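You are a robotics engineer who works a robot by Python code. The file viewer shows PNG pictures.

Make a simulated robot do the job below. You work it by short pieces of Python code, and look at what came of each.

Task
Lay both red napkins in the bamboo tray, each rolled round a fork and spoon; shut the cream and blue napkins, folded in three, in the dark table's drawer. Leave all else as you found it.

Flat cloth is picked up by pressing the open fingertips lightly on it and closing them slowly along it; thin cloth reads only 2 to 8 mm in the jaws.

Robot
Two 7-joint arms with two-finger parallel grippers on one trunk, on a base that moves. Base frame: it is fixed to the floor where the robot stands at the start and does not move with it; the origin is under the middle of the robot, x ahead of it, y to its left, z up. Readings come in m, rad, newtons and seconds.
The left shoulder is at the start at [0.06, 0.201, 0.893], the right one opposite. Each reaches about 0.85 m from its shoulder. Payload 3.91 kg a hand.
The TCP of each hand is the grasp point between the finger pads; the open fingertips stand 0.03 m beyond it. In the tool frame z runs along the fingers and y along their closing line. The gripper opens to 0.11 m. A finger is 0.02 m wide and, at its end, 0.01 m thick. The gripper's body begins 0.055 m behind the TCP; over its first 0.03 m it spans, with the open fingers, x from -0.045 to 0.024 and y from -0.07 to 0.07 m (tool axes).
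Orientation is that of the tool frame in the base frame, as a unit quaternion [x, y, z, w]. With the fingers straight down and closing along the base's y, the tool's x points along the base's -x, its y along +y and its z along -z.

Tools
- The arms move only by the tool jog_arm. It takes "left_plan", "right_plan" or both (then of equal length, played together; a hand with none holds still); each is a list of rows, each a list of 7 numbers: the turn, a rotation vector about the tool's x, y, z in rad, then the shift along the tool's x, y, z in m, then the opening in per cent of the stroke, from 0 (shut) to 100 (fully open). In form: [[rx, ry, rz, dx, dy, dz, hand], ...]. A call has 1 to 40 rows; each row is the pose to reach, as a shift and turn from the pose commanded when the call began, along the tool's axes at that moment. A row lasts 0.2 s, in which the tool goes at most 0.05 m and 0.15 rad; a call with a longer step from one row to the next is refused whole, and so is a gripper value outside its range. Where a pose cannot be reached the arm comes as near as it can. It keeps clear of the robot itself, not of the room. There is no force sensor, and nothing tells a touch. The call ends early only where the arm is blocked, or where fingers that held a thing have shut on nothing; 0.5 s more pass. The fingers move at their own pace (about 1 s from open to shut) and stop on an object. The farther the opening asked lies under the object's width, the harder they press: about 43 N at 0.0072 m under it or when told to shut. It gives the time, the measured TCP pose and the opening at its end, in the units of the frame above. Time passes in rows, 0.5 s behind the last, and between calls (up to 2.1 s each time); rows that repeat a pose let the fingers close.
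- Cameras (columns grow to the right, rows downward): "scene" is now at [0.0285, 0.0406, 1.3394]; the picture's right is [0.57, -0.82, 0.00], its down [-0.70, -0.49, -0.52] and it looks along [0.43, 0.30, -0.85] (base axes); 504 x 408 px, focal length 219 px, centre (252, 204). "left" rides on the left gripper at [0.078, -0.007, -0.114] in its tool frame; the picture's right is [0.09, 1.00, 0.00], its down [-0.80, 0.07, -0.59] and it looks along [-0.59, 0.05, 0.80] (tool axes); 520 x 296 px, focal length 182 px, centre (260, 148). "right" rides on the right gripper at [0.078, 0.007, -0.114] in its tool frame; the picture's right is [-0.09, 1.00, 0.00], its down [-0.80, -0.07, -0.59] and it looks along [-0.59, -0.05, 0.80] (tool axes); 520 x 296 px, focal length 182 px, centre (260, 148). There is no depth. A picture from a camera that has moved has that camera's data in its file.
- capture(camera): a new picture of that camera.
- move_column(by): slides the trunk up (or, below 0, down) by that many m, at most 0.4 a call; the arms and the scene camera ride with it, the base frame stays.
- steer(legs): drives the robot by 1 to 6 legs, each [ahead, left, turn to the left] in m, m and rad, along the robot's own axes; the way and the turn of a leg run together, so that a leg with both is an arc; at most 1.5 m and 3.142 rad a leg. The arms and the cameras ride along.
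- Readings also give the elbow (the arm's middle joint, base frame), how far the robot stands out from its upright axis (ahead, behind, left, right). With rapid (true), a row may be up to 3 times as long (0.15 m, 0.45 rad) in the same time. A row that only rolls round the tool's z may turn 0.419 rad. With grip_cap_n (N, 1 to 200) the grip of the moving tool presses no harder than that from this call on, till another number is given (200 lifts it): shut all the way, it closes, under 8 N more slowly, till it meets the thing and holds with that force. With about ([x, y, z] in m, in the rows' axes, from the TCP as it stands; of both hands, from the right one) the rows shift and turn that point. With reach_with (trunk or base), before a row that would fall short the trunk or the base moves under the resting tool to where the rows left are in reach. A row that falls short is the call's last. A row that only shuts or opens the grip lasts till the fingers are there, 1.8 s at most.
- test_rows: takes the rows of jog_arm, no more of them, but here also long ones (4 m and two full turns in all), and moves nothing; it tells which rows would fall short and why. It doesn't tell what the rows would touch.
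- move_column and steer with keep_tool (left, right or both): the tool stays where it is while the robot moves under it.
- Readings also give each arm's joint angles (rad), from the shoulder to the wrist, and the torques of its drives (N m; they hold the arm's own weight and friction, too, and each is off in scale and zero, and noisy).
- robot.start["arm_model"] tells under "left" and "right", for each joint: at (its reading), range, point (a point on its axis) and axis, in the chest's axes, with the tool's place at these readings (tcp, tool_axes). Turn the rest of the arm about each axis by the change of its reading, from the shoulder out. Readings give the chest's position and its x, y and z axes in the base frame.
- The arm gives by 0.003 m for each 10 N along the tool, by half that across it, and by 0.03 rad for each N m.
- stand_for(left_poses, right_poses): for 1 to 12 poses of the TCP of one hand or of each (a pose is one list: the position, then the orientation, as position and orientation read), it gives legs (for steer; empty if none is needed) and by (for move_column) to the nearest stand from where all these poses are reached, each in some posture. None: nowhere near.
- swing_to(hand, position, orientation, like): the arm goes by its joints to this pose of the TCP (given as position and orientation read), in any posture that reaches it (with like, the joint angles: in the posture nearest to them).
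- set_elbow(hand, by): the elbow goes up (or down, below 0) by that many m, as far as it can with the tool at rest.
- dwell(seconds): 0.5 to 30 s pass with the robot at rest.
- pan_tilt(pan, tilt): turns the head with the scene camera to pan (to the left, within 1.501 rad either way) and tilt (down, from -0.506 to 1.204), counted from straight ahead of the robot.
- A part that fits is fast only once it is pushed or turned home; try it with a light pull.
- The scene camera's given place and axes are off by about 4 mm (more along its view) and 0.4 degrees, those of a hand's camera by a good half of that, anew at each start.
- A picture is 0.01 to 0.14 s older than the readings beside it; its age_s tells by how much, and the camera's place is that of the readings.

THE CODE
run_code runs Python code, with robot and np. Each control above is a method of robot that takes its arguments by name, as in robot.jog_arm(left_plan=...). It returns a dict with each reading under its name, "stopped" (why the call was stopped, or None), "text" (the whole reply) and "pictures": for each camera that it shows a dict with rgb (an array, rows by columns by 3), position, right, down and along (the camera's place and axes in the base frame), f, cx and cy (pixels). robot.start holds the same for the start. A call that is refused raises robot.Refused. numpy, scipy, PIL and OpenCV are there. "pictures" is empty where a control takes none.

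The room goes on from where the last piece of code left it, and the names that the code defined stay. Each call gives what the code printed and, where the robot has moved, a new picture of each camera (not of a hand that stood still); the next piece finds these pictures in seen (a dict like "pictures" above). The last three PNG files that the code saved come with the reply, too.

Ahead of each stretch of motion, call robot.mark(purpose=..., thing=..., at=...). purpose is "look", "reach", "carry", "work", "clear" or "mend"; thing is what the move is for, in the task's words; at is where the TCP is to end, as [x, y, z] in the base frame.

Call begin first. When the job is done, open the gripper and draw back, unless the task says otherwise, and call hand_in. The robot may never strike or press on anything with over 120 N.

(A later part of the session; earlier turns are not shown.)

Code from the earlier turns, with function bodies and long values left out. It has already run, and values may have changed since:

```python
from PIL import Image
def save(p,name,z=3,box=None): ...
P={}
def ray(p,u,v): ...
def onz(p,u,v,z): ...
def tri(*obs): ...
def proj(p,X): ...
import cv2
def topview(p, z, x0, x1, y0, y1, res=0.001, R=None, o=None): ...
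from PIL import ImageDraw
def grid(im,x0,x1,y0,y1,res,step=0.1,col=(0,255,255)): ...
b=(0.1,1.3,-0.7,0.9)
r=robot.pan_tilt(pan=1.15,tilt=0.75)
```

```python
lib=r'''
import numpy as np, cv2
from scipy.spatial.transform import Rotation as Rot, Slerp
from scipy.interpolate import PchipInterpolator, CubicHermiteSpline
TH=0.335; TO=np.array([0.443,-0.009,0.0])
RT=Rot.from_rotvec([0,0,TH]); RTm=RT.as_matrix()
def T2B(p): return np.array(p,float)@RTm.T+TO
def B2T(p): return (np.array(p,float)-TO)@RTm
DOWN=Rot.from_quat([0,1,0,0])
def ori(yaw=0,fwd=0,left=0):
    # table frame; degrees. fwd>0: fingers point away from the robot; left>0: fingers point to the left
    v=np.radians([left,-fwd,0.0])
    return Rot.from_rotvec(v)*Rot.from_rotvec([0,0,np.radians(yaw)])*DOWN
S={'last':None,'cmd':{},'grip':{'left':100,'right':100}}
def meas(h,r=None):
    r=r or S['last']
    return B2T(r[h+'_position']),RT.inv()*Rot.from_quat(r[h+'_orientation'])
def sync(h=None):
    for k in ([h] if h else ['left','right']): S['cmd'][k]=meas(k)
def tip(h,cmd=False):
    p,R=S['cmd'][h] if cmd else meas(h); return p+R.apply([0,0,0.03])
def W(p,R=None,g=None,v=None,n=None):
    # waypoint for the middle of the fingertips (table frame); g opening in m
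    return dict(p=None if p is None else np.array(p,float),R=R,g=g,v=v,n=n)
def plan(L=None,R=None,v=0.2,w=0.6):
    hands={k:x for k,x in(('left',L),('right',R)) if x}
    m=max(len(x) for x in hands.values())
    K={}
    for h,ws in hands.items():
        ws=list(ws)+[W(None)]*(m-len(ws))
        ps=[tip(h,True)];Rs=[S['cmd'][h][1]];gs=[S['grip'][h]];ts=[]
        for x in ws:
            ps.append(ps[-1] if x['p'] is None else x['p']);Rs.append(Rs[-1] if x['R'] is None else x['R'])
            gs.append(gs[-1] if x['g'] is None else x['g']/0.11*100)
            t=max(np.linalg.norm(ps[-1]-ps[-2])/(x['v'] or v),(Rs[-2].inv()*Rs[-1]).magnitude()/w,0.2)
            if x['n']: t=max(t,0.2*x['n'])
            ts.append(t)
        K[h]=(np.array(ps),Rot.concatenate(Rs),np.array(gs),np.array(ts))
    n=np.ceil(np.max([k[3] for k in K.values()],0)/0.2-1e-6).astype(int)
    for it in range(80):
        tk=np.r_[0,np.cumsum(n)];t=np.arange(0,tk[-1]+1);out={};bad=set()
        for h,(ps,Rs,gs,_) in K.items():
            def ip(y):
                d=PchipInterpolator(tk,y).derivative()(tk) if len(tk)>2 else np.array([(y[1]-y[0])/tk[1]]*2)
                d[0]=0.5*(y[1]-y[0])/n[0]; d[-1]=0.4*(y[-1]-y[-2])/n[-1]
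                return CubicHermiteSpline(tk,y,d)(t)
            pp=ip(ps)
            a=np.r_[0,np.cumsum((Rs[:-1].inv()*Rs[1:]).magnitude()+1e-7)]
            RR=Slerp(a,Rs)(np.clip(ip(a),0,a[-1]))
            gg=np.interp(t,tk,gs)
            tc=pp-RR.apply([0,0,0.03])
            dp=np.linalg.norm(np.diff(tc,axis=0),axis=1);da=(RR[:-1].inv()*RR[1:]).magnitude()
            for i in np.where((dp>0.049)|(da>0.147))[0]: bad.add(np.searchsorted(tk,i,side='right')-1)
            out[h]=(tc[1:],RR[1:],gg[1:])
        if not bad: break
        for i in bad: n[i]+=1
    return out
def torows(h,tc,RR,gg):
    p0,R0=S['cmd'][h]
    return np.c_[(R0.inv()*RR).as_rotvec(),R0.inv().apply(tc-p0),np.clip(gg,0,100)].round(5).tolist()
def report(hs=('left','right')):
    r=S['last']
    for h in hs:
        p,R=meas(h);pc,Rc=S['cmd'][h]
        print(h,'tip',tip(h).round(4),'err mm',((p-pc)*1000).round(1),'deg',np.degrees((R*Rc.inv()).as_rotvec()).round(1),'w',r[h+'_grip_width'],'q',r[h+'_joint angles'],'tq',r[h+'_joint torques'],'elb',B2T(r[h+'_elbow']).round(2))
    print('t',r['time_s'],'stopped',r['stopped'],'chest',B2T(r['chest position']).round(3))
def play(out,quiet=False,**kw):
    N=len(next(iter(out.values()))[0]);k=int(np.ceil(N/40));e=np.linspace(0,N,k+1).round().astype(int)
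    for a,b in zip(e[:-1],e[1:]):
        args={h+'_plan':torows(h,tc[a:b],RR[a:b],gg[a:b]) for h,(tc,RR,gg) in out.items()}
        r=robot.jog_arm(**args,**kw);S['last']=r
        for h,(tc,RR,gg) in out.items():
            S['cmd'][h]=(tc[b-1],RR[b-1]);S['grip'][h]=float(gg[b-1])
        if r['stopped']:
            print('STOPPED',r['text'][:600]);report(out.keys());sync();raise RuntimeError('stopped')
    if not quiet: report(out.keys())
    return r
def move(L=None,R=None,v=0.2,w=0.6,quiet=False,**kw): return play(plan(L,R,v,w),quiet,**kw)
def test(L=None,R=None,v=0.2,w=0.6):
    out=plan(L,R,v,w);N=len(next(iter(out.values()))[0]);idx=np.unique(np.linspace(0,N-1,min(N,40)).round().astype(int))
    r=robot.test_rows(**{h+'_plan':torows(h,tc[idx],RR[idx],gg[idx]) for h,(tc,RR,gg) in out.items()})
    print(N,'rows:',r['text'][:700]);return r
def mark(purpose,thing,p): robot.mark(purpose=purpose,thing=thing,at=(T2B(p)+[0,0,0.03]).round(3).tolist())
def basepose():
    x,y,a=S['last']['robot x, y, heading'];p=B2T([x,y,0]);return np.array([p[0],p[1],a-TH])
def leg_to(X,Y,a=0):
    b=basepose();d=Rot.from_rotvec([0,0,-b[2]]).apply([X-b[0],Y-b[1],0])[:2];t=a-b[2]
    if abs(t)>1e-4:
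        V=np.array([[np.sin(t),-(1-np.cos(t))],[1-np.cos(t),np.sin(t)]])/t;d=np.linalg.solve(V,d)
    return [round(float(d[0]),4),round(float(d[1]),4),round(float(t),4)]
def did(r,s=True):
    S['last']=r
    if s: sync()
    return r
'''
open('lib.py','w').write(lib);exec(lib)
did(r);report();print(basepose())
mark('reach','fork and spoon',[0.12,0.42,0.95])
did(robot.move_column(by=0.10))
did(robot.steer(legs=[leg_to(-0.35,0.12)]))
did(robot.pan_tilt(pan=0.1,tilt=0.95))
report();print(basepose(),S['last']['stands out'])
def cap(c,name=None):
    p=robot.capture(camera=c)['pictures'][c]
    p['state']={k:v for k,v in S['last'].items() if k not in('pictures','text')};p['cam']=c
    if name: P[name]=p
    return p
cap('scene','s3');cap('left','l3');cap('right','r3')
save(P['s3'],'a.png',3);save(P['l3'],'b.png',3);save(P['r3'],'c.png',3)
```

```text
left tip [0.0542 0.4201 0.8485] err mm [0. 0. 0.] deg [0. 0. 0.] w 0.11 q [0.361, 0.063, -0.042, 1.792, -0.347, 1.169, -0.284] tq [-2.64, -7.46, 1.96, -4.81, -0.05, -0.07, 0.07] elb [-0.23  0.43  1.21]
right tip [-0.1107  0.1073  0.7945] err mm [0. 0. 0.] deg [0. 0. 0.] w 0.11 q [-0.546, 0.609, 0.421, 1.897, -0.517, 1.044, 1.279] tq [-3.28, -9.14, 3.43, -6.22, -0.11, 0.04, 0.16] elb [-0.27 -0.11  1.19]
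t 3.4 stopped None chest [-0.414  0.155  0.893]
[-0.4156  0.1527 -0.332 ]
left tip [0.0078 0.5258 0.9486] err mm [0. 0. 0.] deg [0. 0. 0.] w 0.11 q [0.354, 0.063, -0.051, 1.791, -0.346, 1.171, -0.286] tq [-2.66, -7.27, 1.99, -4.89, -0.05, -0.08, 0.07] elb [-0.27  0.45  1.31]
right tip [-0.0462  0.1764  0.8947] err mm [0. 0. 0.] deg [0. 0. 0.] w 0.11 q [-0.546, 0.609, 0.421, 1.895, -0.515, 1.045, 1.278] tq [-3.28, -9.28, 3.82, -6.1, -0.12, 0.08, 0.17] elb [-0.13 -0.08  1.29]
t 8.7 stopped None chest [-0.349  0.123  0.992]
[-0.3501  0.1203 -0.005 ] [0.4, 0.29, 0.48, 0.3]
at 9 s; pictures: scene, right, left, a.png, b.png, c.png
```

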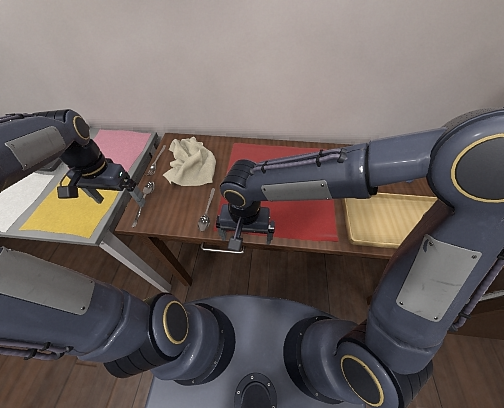

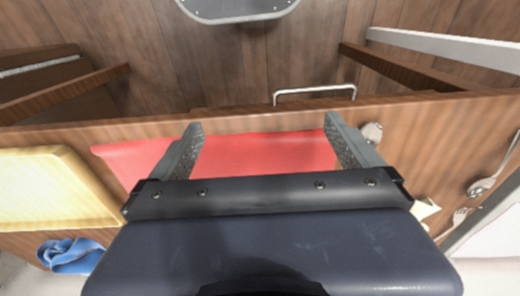

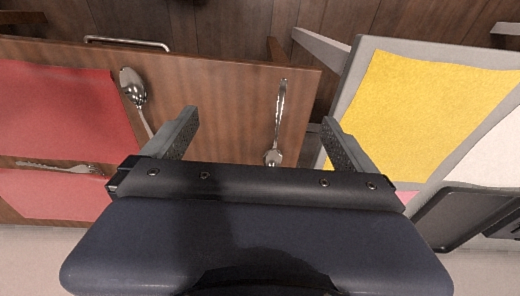

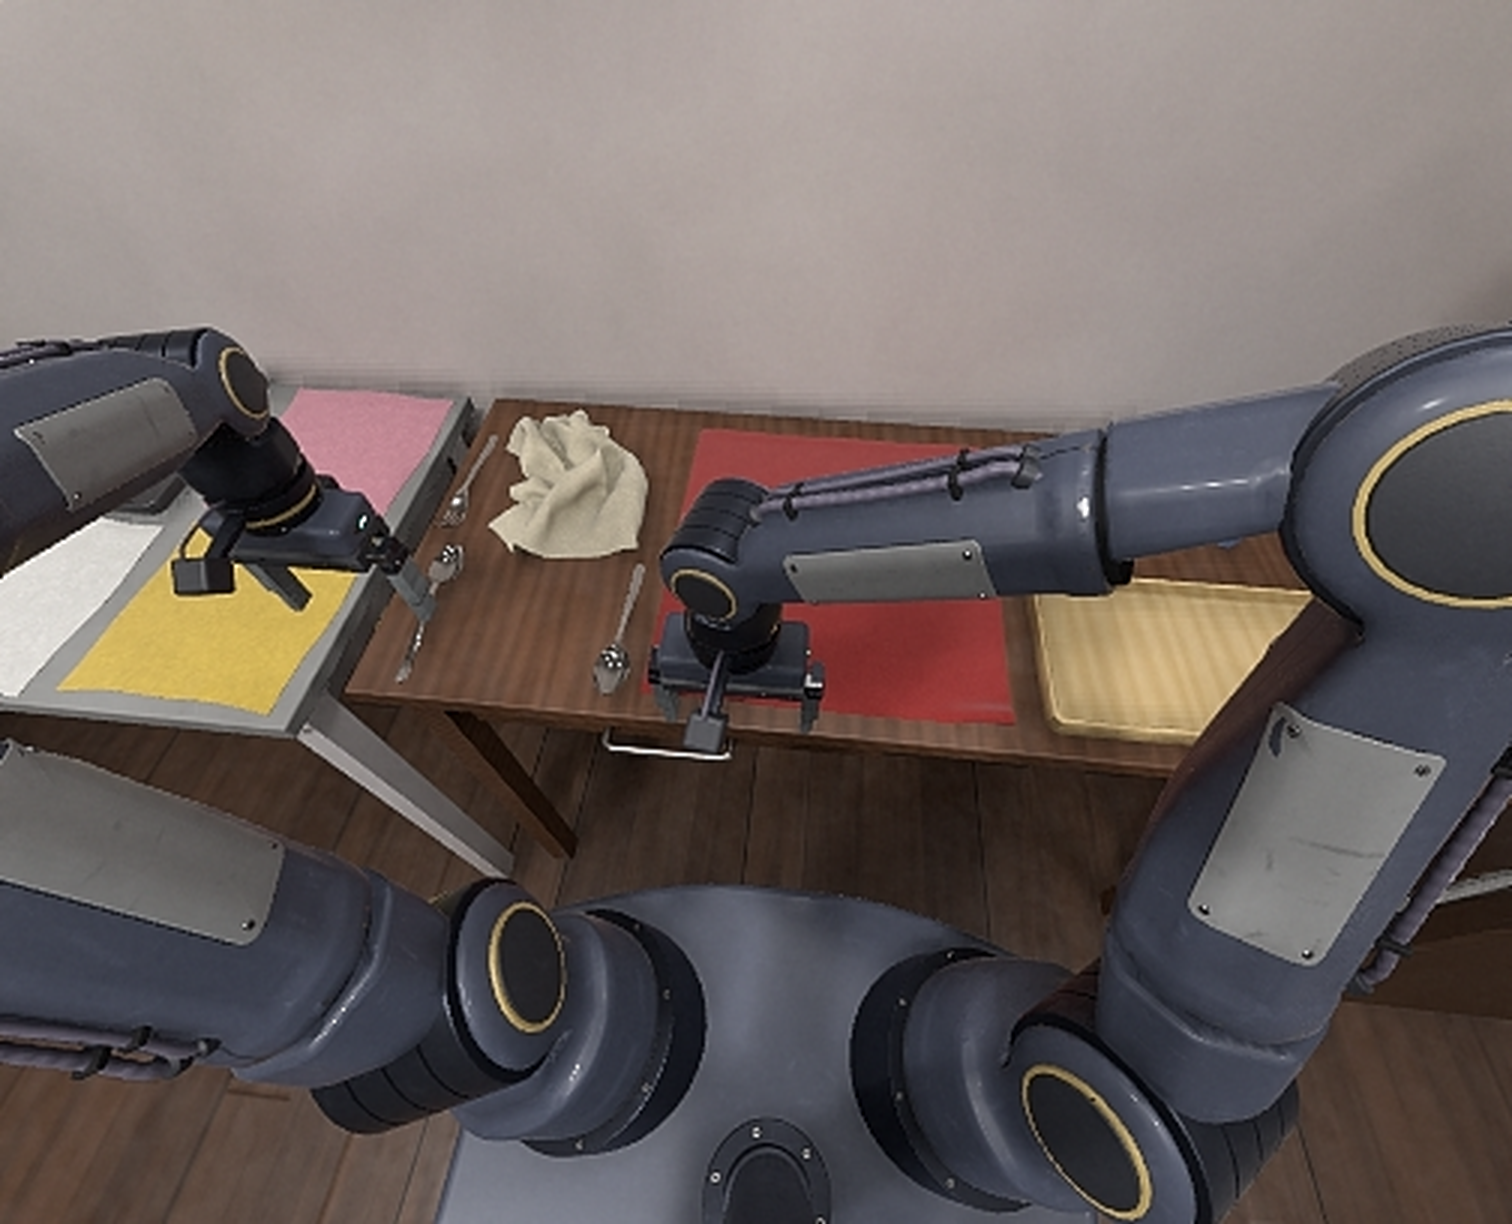

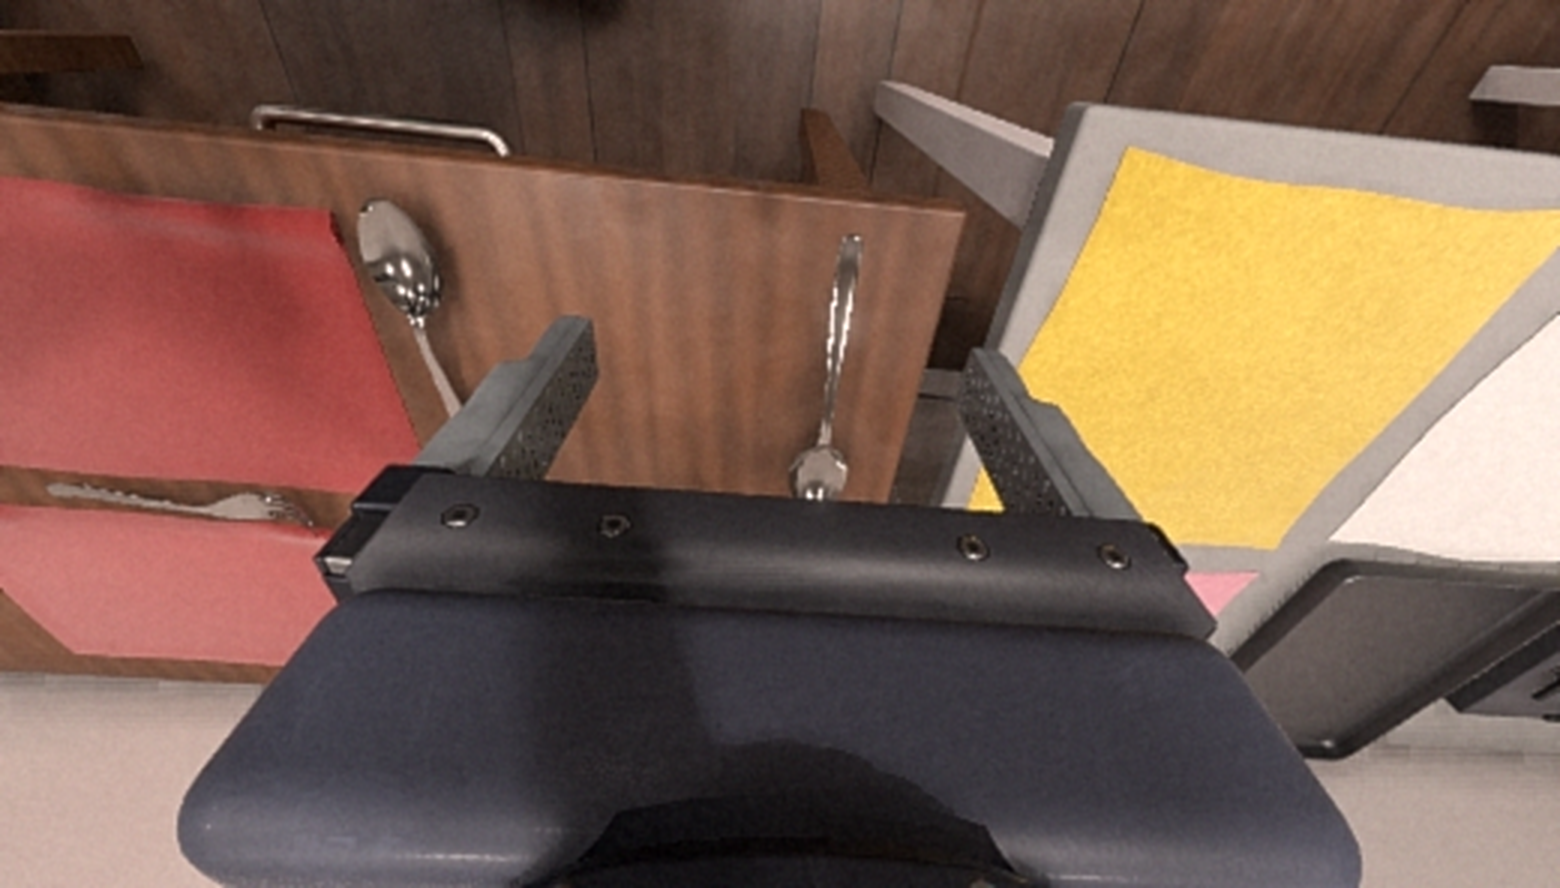

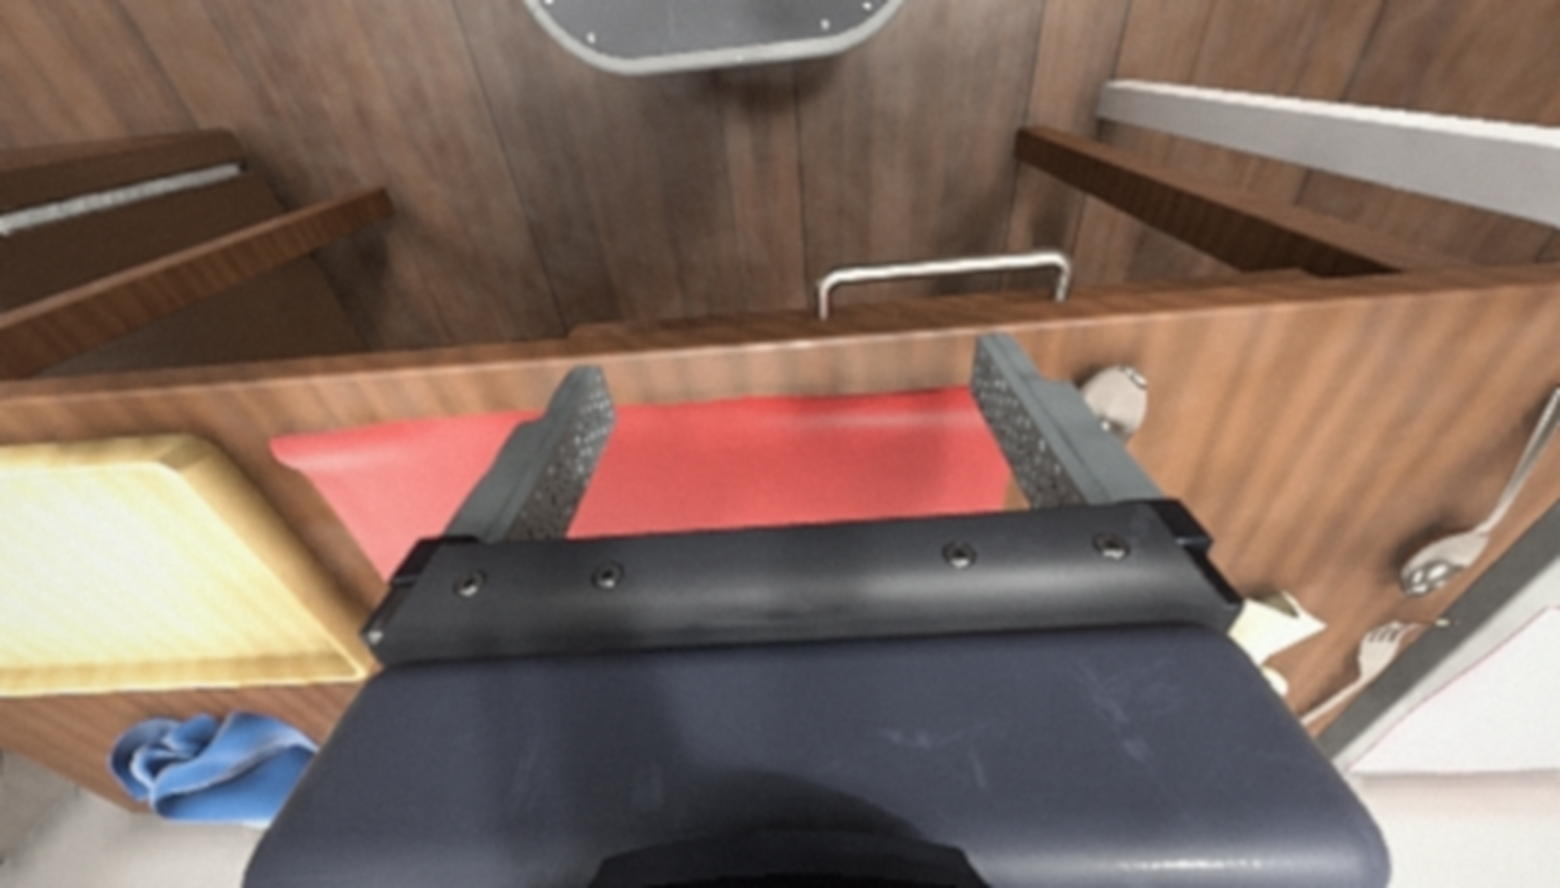

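```python
from scipy.optimize import least_squares
c6=lambda u,v:(150*3+u/2,70*3+v/2)
OB={
'B':dict(r0=(1345,746),s0=c6(718,395),s1=(342,682),s2=(1128,690)),
'C':dict(l0=(92,696),s0=c6(1443,535),s1=(686,556)),
'D':dict(l3=(72,651),s0=c6(1430,258),s1=(615,462)),
'E':dict(s0=c6(800,156),s1=(318,550),s2=(1212,590),s3=(702,429)),
'F':dict(l3=(966,213),s3=(345,690),s0=c6(28,565)),
'G':dict(l0=(478,250),l3=(372,199),r3=(1135,368),s0=c6(552,643),s1=(310,866),s2=(995,777),s3=(607,695)),
'H':dict(r0=(1440,718),s0=c6(648,404),s1=(304,711),s2=(1083,679),s3=(641,564)),
'I':dict(l0=(1232,35),l3=(853,235),s0=c6(132,560),s3=(401,682)),
'J':dict(l0=(590,138),r0=(1385,272),l3=(495,138),r3=(1062,259),s0=c6(525,768),s1=(357,935),s2=(950,829),s3=(607,745)),
'K':dict(l0=(333,212),l3=(258,112),r3=(826,278),s0=c6(778,830),s2=(1073,932),s3=(728,757)),
'L':dict(l3=(47,490),s0=c6(1207,464),s1=(585,582),s2=(1445,855)),
'N':dict(l3=(1129,148),s3=(270,714)),
'N2':dict(l3=(1276,549),l0=(1400,482),s0=c6(103,288)),
'O':dict(l3=(1260,573),l0=(1391,520),s0=c6(125,256)),
'RR':dict(r3=(272,438),s3=(1015,723)),
}
def corr(p,c):
    M=np.array([p['right'],p['down'],p['along']]).T
    M2=M@Rot.from_rotvec(c[:3]).as_matrix()
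    q=dict(p);q['position']=np.array(p['position'])+M@c[3:6];q['right'],q['down'],q['along']=M2.T
    return q
def projk(p,X,k):
    d=np.array(X)-p['position'];z=d@p['along'];a=np.array([d@p['right'],d@p['down']])/z
    return np.array([p['cx'],p['cy']])+p['f']*a*(1+k*(a@a))
def ba(OB,usek=False,verbose=True):
    names=list(OB);X0=[tri(*[(P[k],u/3,v/3) for k,(u,v) in OB[n].items()])[0] for n in names]
    ci={'s':0,'l':1,'r':2};sg=np.array([[.007]*3+[.004]*2+[.006]+[.1 if usek else 1e-5],[.004]*3+[.0025]*3+[.1 if usek else 1e-5],[.004]*3+[.0025]*3+[.1 if usek else 1e-5]])
    def f(x,full=False):
        C=x[:21].reshape(3,7)*sg;X=x[21:].reshape(-1,3);res=[]
        Q={k:corr(P[k],C[ci[k[0]]]) for k in set(k for n in names for k in OB[n])}
        for n,Xi in zip(names,X):
            for k,uv in OB[n].items():
                e=projk(Q[k],Xi,C[ci[k[0]]][6])-np.array(uv)/3;res+=list(e/0.6)
                if full and np.abs(e).max()>1: print(n,k,e.round(1))
        return np.r_[res,x[:21]]
    so=least_squares(f,np.r_[np.zeros(21),np.ravel(X0)],loss='soft_l1',x_scale=np.r_[np.ones(21),0.003*np.ones(3*len(names))])
    C=so.x[:21].reshape(3,7)*sg
    if verbose:
        f(so.x,True);print('cost',so.cost);print(C)
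        for n,Xi in zip(names,so.x[21:].reshape(-1,3)): print(n,B2T(Xi))
    return C
C=ba(OB);C2=ba(OB,True)
for k,h in(('l3','left'),('r3','right')):
    st=P[k]['state'];Rr=Rot.from_quat(st[h+'_orientation']);pp=np.array(st[h+'_position'])
    for y in(-0.055,0.055):
        for x in (0.01,-0.01): print(k,x,y,proj(P[k],pp+Rr.apply([x,y,0.03]))*3)
```

```text
C l0 [-0.1 -5.3]
C s1 [-1.3 -0.1]
D l3 [ 0.  -7.3]
D s0 [ 0.9 -1.3]
D s1 [-1.5  0.2]
E s2 [ 0.5 -1.4]
F s3 [ 0.9 -1.6]
G l0 [-16.6   0.1]
G l3 [1.2 1.9]
G s0 [-1.7  0.4]
G s2 [-2.6 -0.8]
G s3 [-1.8  0.2]
H s0 [-0.5  1. ]
I l3 [1.4 4.4]
I s3 [ 0.1 -2.7]
J l0 [-4.7  0.3]
J l3 [3.  0.6]
J s0 [0.2 1.9]
J s2 [-0.9  1.5]
J s3 [0.4 1.1]
K l0 [-8.5  2.2]
K l3 [1.2 2.2]
K s2 [1.1 1.3]
K s3 [-1.   1.2]
L l3 [ 0.1 -6. ]
L s1 [-1.8 -0. ]
L s2 [3.6 0.1]
N s3 [ 4.6 -1.1]
N2 l3 [-0.4 14.2]
N2 l0 [-2.7 -6.1]
O l3 [-0.3  8.5]
O l0 [ -0.6 -15. ]
RR s3 [0.  1.5]
cost 295.12594163705285
[[ 0.0099 -0.0115  0.0031  0.003   0.0056 -0.0065 -0.    ]
 [-0.0383 -0.1177  0.0009  0.0444  0.0032  0.0045  0.    ]
 [-0.0017  0.0007  0.0027 -0.0008  0.0031  0.0002 -0.    ]]
B [0.2383 0.2932 0.7967]
C [ 0.185  -0.0968  0.8456]
D [ 0.3723 -0.0848  0.8759]
E [0.4915 0.2936 0.7992]
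F [0.0119 0.6314 0.797 ]
G [0.0138 0.3324 0.8187]
H [0.2179 0.3324 0.7978]
I [0.0337 0.5788 0.7937]
J [0.0035 0.3454 0.7038]
K [-0.0081  0.1997  0.7247]
L [0.1944 0.0259 0.8536]
N [-0.0144  0.7095  0.7713]
N2 [-0.7327 -0.1207  1.6492]
O [-0.8153 -0.1718  1.7018]
RR [ 0.0287 -0.1148  0.7956]
E s1 [0.  1.2]
G l0 [-5.4  0.4]
G r3 [-1.4 -0.4]
G s0 [-1.5 -0.7]
G s2 [-1.7 -0.9]
G s3 [-1.8 -0.4]
I l3 [0.8 6. ]
I s3 [ 0.4 -1.9]
J l0 [-0.9  2. ]
J l3 [ 1.7 -0.1]
K l0 [1.7 1.4]
K l3 [-1.1 -2.2]
N s3 [ 3.4 -0.9]
N2 l3 [-0.4 22.7]
N2 s0 [-1. -0.]
O l3 [-0.2 16.9]
O l0 [ 0.3 -9.3]
cost 181.5436861806604
[[-0.0061 -0.0048  0.0051 -0.0018  0.0006  0.004  -0.0055]
 [-0.0102 -0.0803 -0.0017  0.0292  0.0055 -0.0067  0.1078]
 [-0.0013  0.0001  0.0009 -0.0014  0.0009  0.0033 -0.0009]]
B [0.2282 0.2896 0.7957]
C [ 0.2279 -0.1194  0.7923]
D [ 0.468  -0.1216  0.7941]
E [0.48   0.2891 0.7904]
F [0.0062 0.6277 0.789 ]
G [0.0141 0.3317 0.8128]
H [0.2085 0.3281 0.7968]
I [0.03   0.5737 0.7851]
J [0.0021 0.344  0.7007]
K [0.0006 0.1998 0.6998]
L [0.2463 0.0093 0.7958]
N [-0.0209  0.7006  0.7748]
N2 [-0.6953 -0.0873  1.6267]
O [-0.7446 -0.1101  1.6536]
RR [ 0.0267 -0.1121  0.7951]
l3 0.01 -0.055 [587.8245 318.5164]
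l3 -0.01 -0.055 [595.7802 380.4289]
l3 0.01 0.055 [971.0827 350.188 ]
l3 -0.01 0.055 [952.1478 407.8469]
r3 0.01 -0.055 [589.0574 352.2164]
r3 -0.01 -0.055 [607.8753 409.6019]
r3 0.01 0.055 [970.9713 320.9923]
r3 -0.01 0.055 [963.1543 382.614 ]
at 9 s; pictures: none, as the robot has not moved
```

```python
OB2={k:v for k,v in OB.items() if k not in('N2','O','N')}
C=ba(OB2);C2=ba(OB2,True)
for k in('l0','l3'): print(k,{a:b for a,b in P[k].items() if a not in('rgb','state')})
def tv(p,z,b,res=0.001,step=0.05):
    return grid(topview(p,z,*b,res,RTm,TO),*b,res,step)
b=(-0.1,0.55,-0.2,0.8)
tv(P['l0'],0.797,b,0.0007).save('a.png');tv(P['l3'],0.797,b,0.0007).save('b.png');tv(P['r3'],0.797,b,0.0007).save('c.png')
```

```text
G r3 [-1.6  0.2]
G s0 [-0.6 -1.5]
G s2 [-1.1 -1.6]
G s3 [-1.3 -0.9]
cost 24.568440081204564
[[-0.0079 -0.0019  0.0025 -0.0069  0.0022  0.0033  0.    ]
 [-0.0039 -0.0008 -0.0014  0.0002  0.0027 -0.0006 -0.    ]
 [ 0.0011  0.0013  0.0003 -0.0006 -0.0003  0.0001 -0.    ]]
B [0.221  0.2906 0.7982]
C [ 0.2193 -0.1133  0.7967]
D [ 0.4589 -0.1156  0.7973]
E [0.472  0.2902 0.792 ]
F [-0.0035  0.6207  0.7971]
G [0.0098 0.331  0.8174]
H [0.2017 0.3287 0.7992]
I [0.0117 0.564  0.7993]
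J [-0.0032  0.3436  0.7057]
K [-0.0047  0.201   0.7041]
L [0.237  0.0139 0.8001]
RR [ 0.0226 -0.1083  0.7981]
G r3 [-1.3  0.2]
G s0 [-0.6 -1.5]
G s2 [-1.1 -1.7]
G s3 [-1.2 -1. ]
cost 23.97031027637187
[[-0.0083 -0.0014  0.0023 -0.0074  0.0014  0.0019  0.0024]
 [-0.004   0.0004 -0.0013 -0.0001  0.003  -0.0006 -0.0034]
 [ 0.0013  0.0008  0.0011 -0.0005 -0.      0.0009 -0.0062]]
B [0.2199 0.2905 0.7999]
C [ 0.2184 -0.1126  0.7984]
D [ 0.4565 -0.1144  0.7998]
E [0.4722 0.2903 0.7926]
F [-0.0036  0.6207  0.798 ]
G [0.0099 0.3311 0.818 ]
H [0.2002 0.3285 0.8014]
I [0.0116 0.564  0.8002]
J [-0.0033  0.3438  0.7066]
K [-0.0048  0.2009  0.7048]
L [0.2357 0.0147 0.8021]
RR [ 0.0222 -0.1083  0.7988]
l0 {'position': array([0.2789, 0.399 , 0.9928]), 'right': array([-0.0879,  0.9962, -0.0016]), 'down': array([0.8015, 0.0717, 0.5937]), 'along': array([ 0.5916,  0.0509, -0.8047]), 'f': 182.1, 'cx': 260.0, 'cy': 148.0, 'age_s': 0.092}
l3 {'position': array([0.2067, 0.4591, 1.093 ]), 'right': array([-0.4062,  0.9138, -0.0025]), 'down': array([0.7357, 0.3286, 0.5924]), 'along': array([ 0.5421,  0.2388, -0.8057]), 'f': 182.1, 'cx': 260.0, 'cy': 148.0, 'age_s': 0.101, 'cam': 'left'}
at 9 s; pictures: a.png, b.png, c.png
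```

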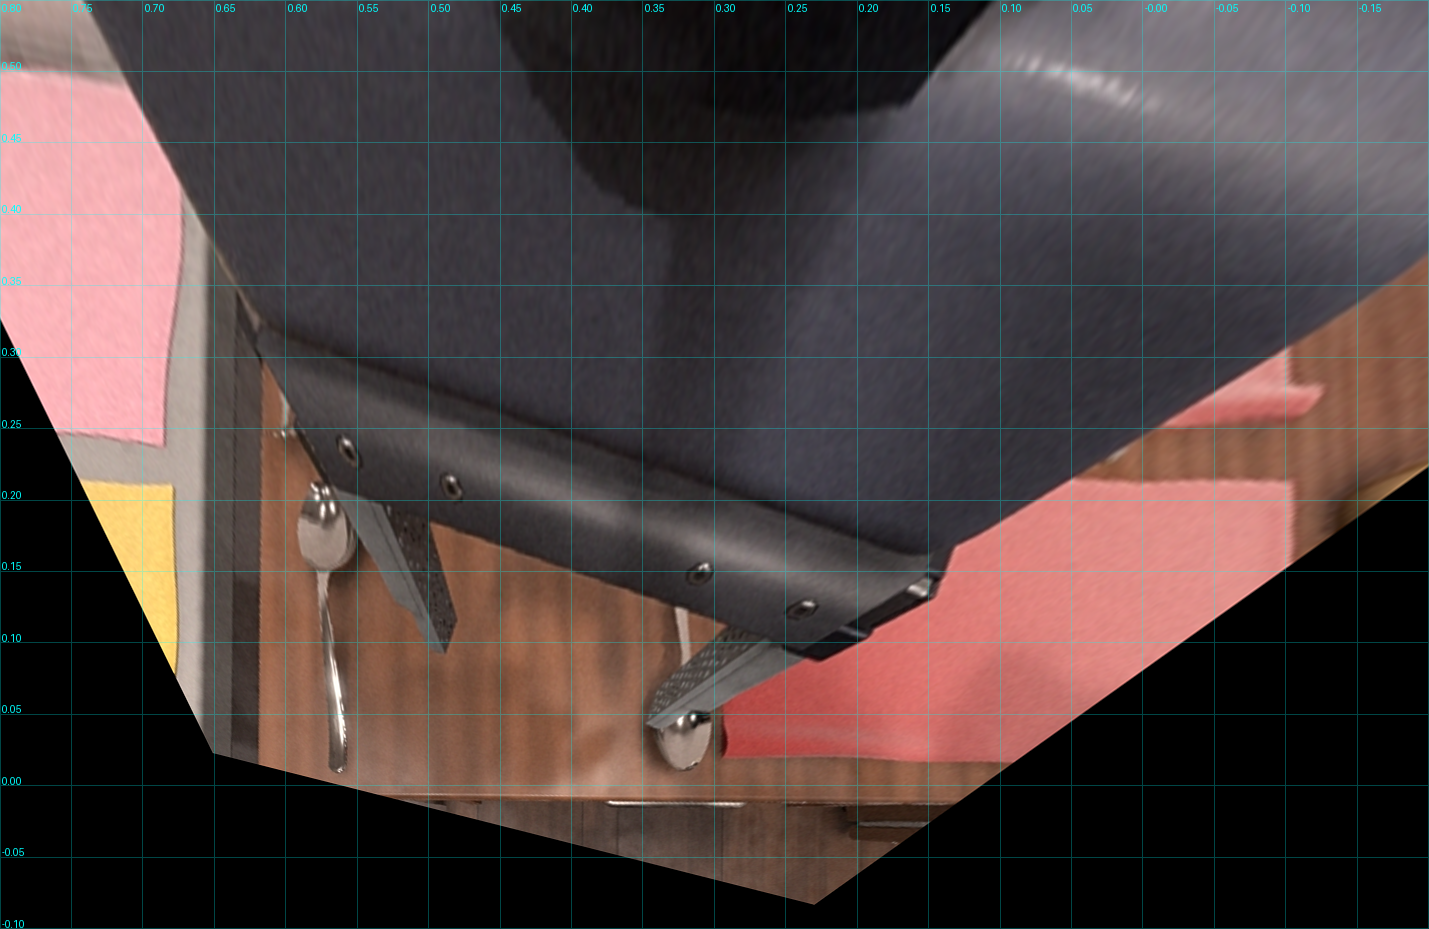

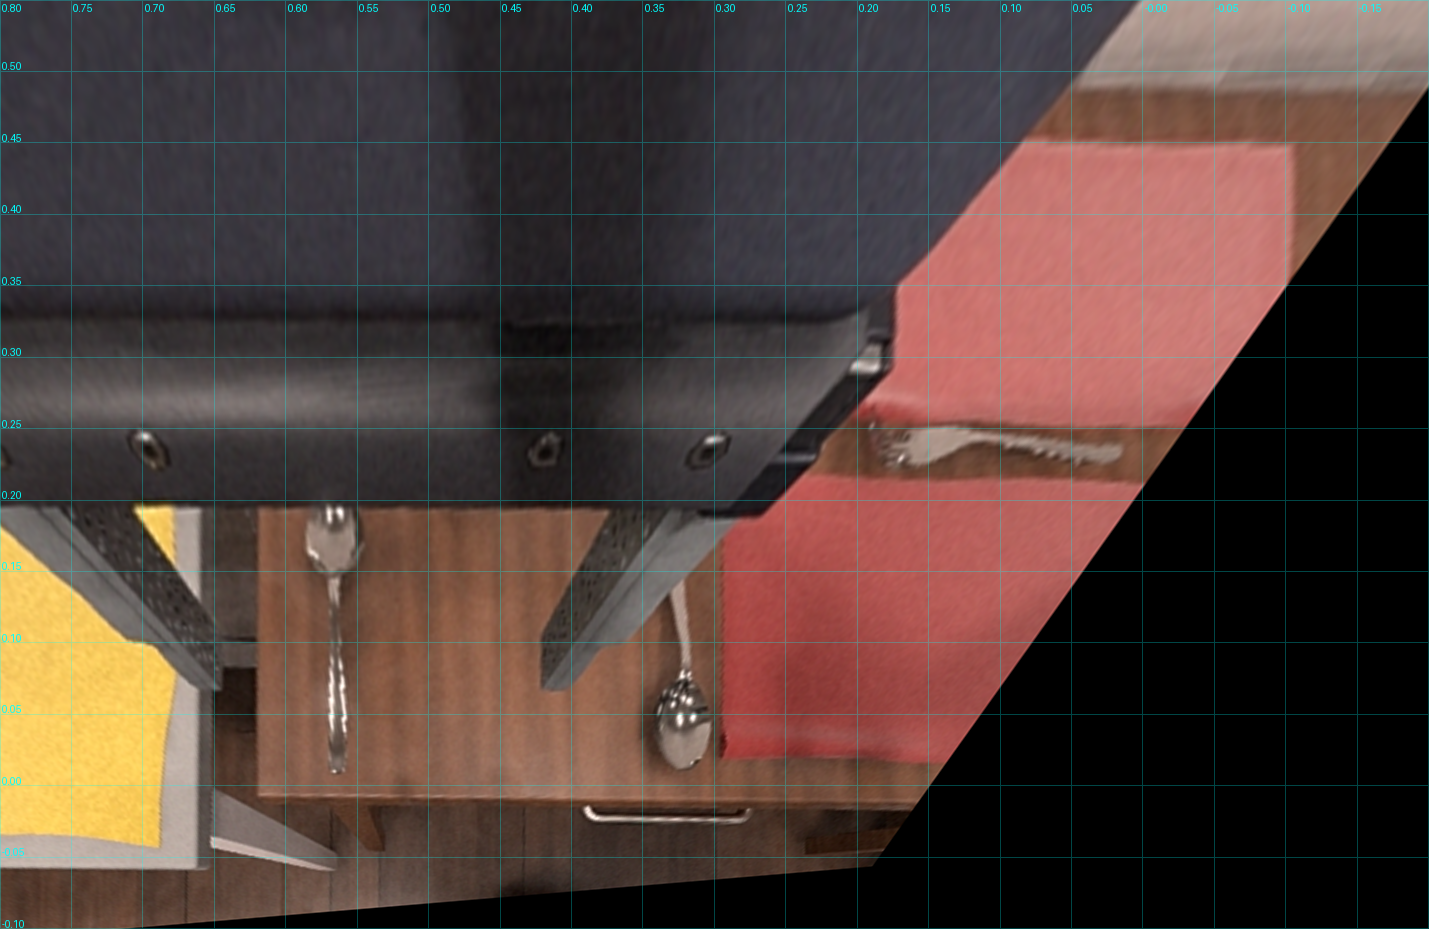

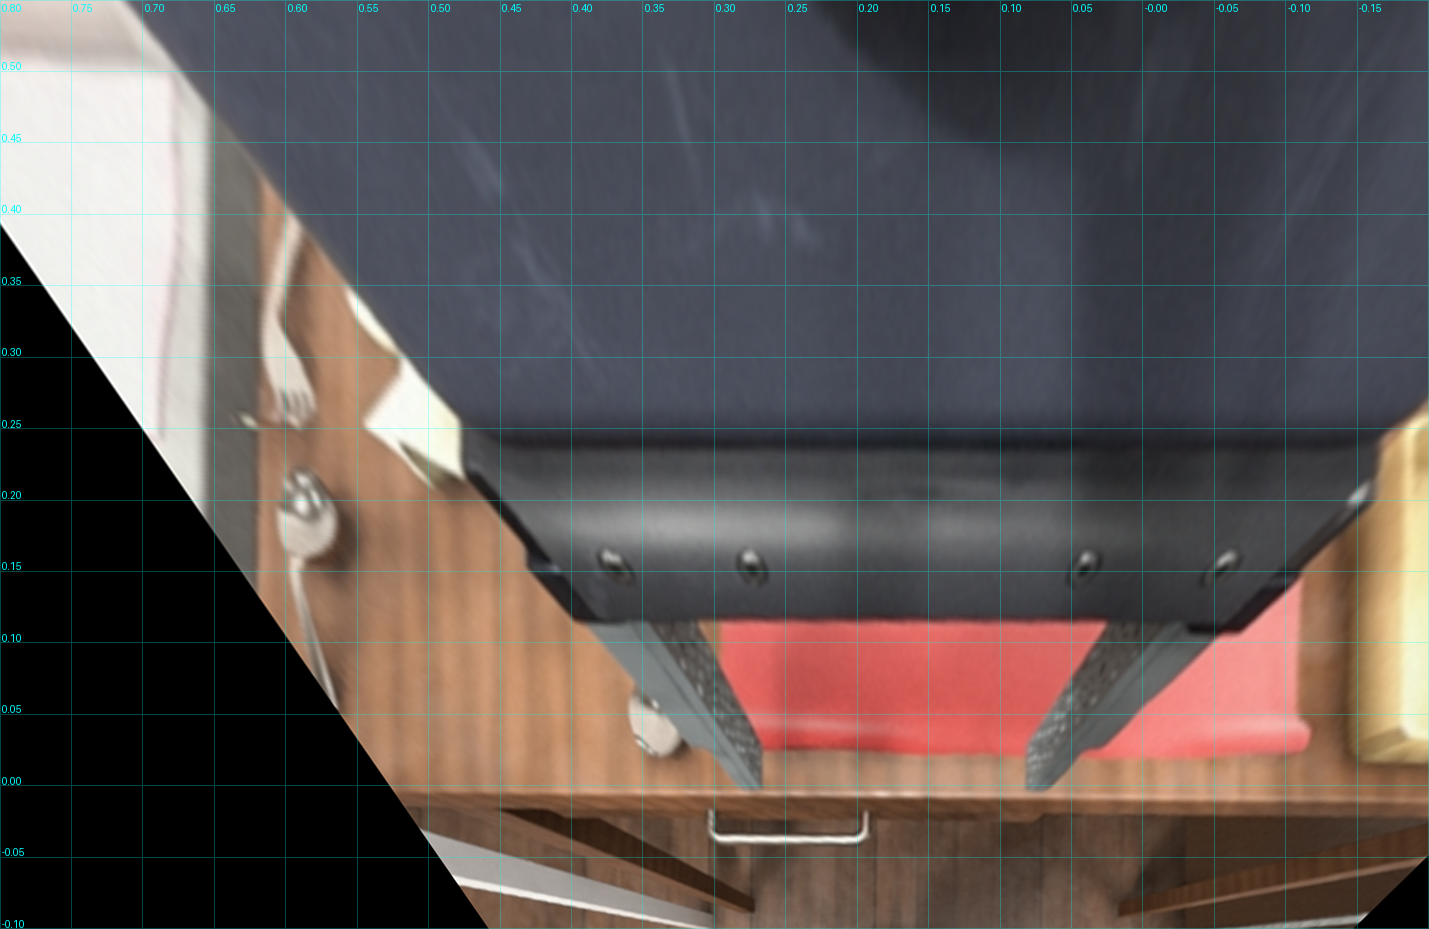

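```python
CAL={'scene':C[0],'left':C[1],'right':C[2]}
RAW=dict(P)
def cap(c,name=None):
    p=robot.capture(camera=c)['pictures'][c]
    p['state']={k:v for k,v in S['last'].items() if k not in('pictures','text')};p['cam']=c
    q=corr(p,CAL[c])
    if name: RAW[name]=p;P[name]=q
    return q
for k in list(P): P[k]=corr(RAW[k],CAL[{'s':'scene','l':'left','r':'right'}[k[0]]])
ZT=0.797
def triT(*obs,z=3):
    x,e=tri(*[(P[k] if isinstance(k,str) else k,u/z,v/z) for k,u,v in obs]);return B2T(x).round(4),e
def onT(k,u,v,h=0,z=3): return B2T(onz(P[k] if isinstance(k,str) else k,u/z,v/z,ZT+h)).round(4)
print('spoon1 neck',triT(('l3',417,322),('s3',620,640),('s1',309,800)))
print('spoon2 neck',triT(('l3',824,443),('l0',1182,420),('r3',1487,527)))
print('fork1 tip',triT(('l3',310,522),('s2',1218,712),('s1',412,630)))
wp=[W([0.02,0.25,0.90],ori(0),0.07),W([0.105,0.329,ZT+0.065],ori(0),0.04)]
test(R=wp)
mark('reach','spoon',[0.105,0.329,ZT+0.065])
move(R=wp)
cap('right','r4');cap('left','l4');cap('scene','s4')
save(P['r4'],'a.png',3);save(P['l4'],'b.png',3)
```

```text
spoon1 neck (array([0.0775, 0.3282, 0.8133]), [0.0027, 0.0013, 0.0014])
spoon2 neck (array([0.1363, 0.564 , 0.8148]), [0.0003, 0.0014, 0.0012])
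fork1 tip (array([0.2368, 0.2094, 0.8189]), [0.002, 0.0017, 0.0021])
7 rows: every row is in reach
right tip [0.1042 0.328  0.8632] err mm [-0.8 -1.   1.2] deg [0.1 0.1 0.1] w 0.0405 q [-0.672, 1.201, 0.335, 0.967, -0.559, 1.325, 1.063] tq [-4.62, -16.46, 3.96, -6.41, -0.02, 0.07, 0.11] elb [-0.04  0.06  1.17]
t 11.1 stopped None chest [-0.349  0.123  0.992]
at 11 s; pictures: scene, right, a.png, b.png
```

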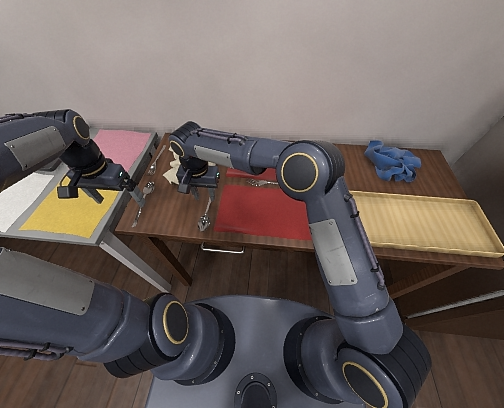

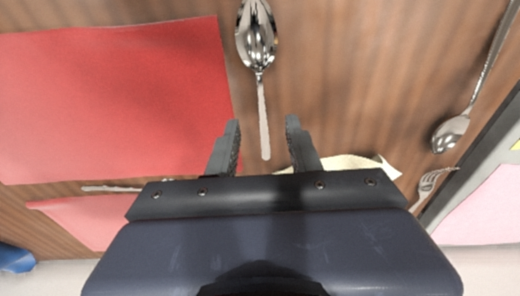

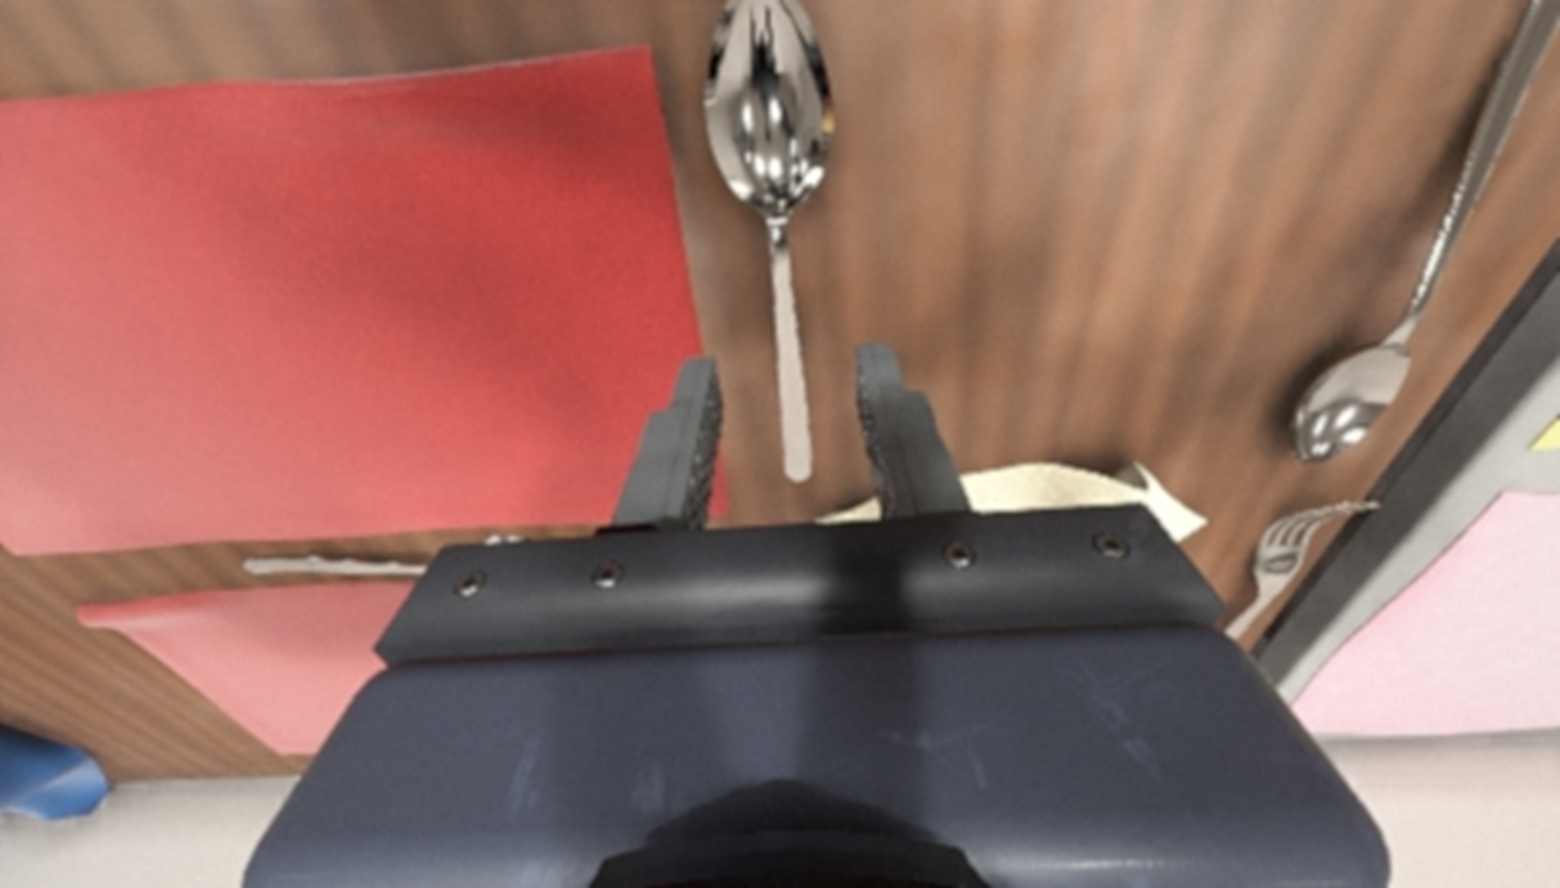

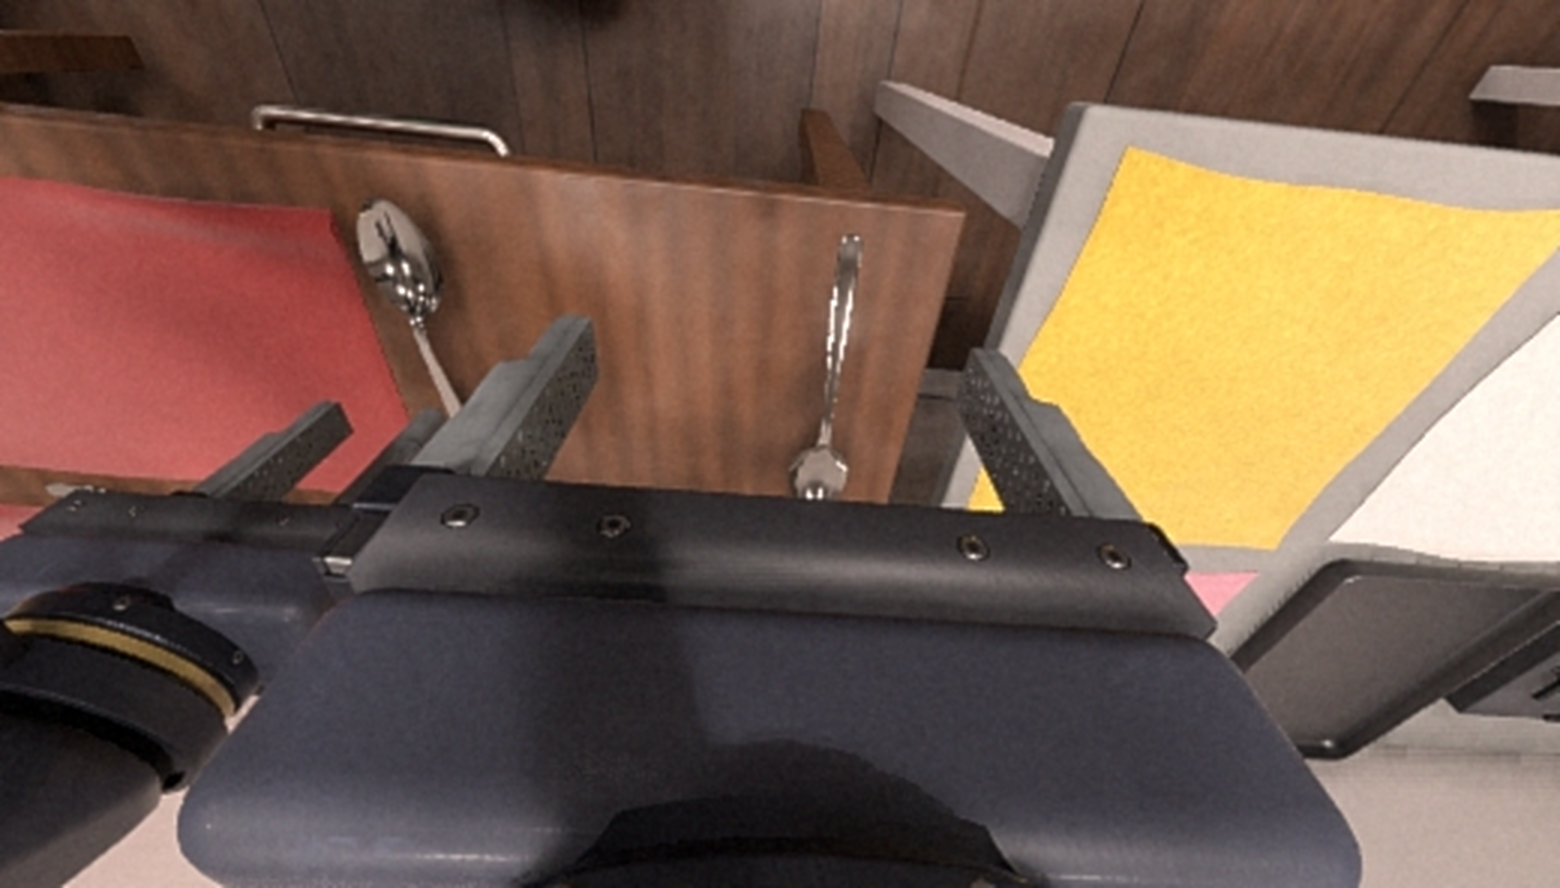

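```python
print('neck',triT(('r4',777,222),('l3',417,322)))
print('handle end',triT(('r4',799,481),('r0',1440,718),('s3',641,564)))
print('red B',triT(('r4',728,516),('r0',1345,746)), onT('r4',728,516,0.002))
print('red C',triT(('r4',14,555),('l0',92,696)), onT('r4',14,555,0.002))
print('fork1 end',triT(('r4',244,566),('l3',47,490)))
print('spoon2 neck',triT(('r4',1403,338),('l3',824,443),('l0',1182,420)))
print('spoon2 tip',triT(('r4',1312,462),('r3',1412,594),('l0',1162,522)))
print('fold edge',[onT('r4',u,v,0.005) for u,v in((650,45),(450,70),(300,85),(200,88),(5,101))])
b=(-0.05,0.5,-0.2,0.65)
tv(P['r4'],0.799,b,0.0006).save('a.png')
b=(-0.1,0.6,-0.7,0.7)
tv(P['s4'],0.799,b,0.001).save('b.png')
```

```text
neck (array([0.075 , 0.3294, 0.8128]), [0.0002, 0.0002])
handle end (array([0.2018, 0.3292, 0.7994]), [0.0003, 0.0007, 0.0009])
red B (array([0.2229, 0.291 , 0.798 ]), [0.001, 0.001]) [0.223  0.2904 0.799 ]
red C (array([ 0.2177, -0.1086,  0.7985]), [0.0002, 0.0002]) [ 0.2174 -0.1074  0.799 ]
fork1 end (array([0.236 , 0.0154, 0.8009]), [0.0005, 0.0005])
spoon2 neck (array([0.1373, 0.564 , 0.8149]), [0.0006, 0.0008, 0.0007])
spoon2 tip (array([0.2065, 0.5709, 0.8058]), [0.0004, 0.0002, 0.0003])
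fold edge [array([0.0234, 0.2954, 0.802 ]), array([0.0242, 0.2323, 0.802 ]), array([0.0239, 0.1838, 0.802 ]), array([0.022, 0.152, 0.802]), array([0.0199, 0.0879, 0.802 ])]
at 11 s; pictures: a.png, b.png
```

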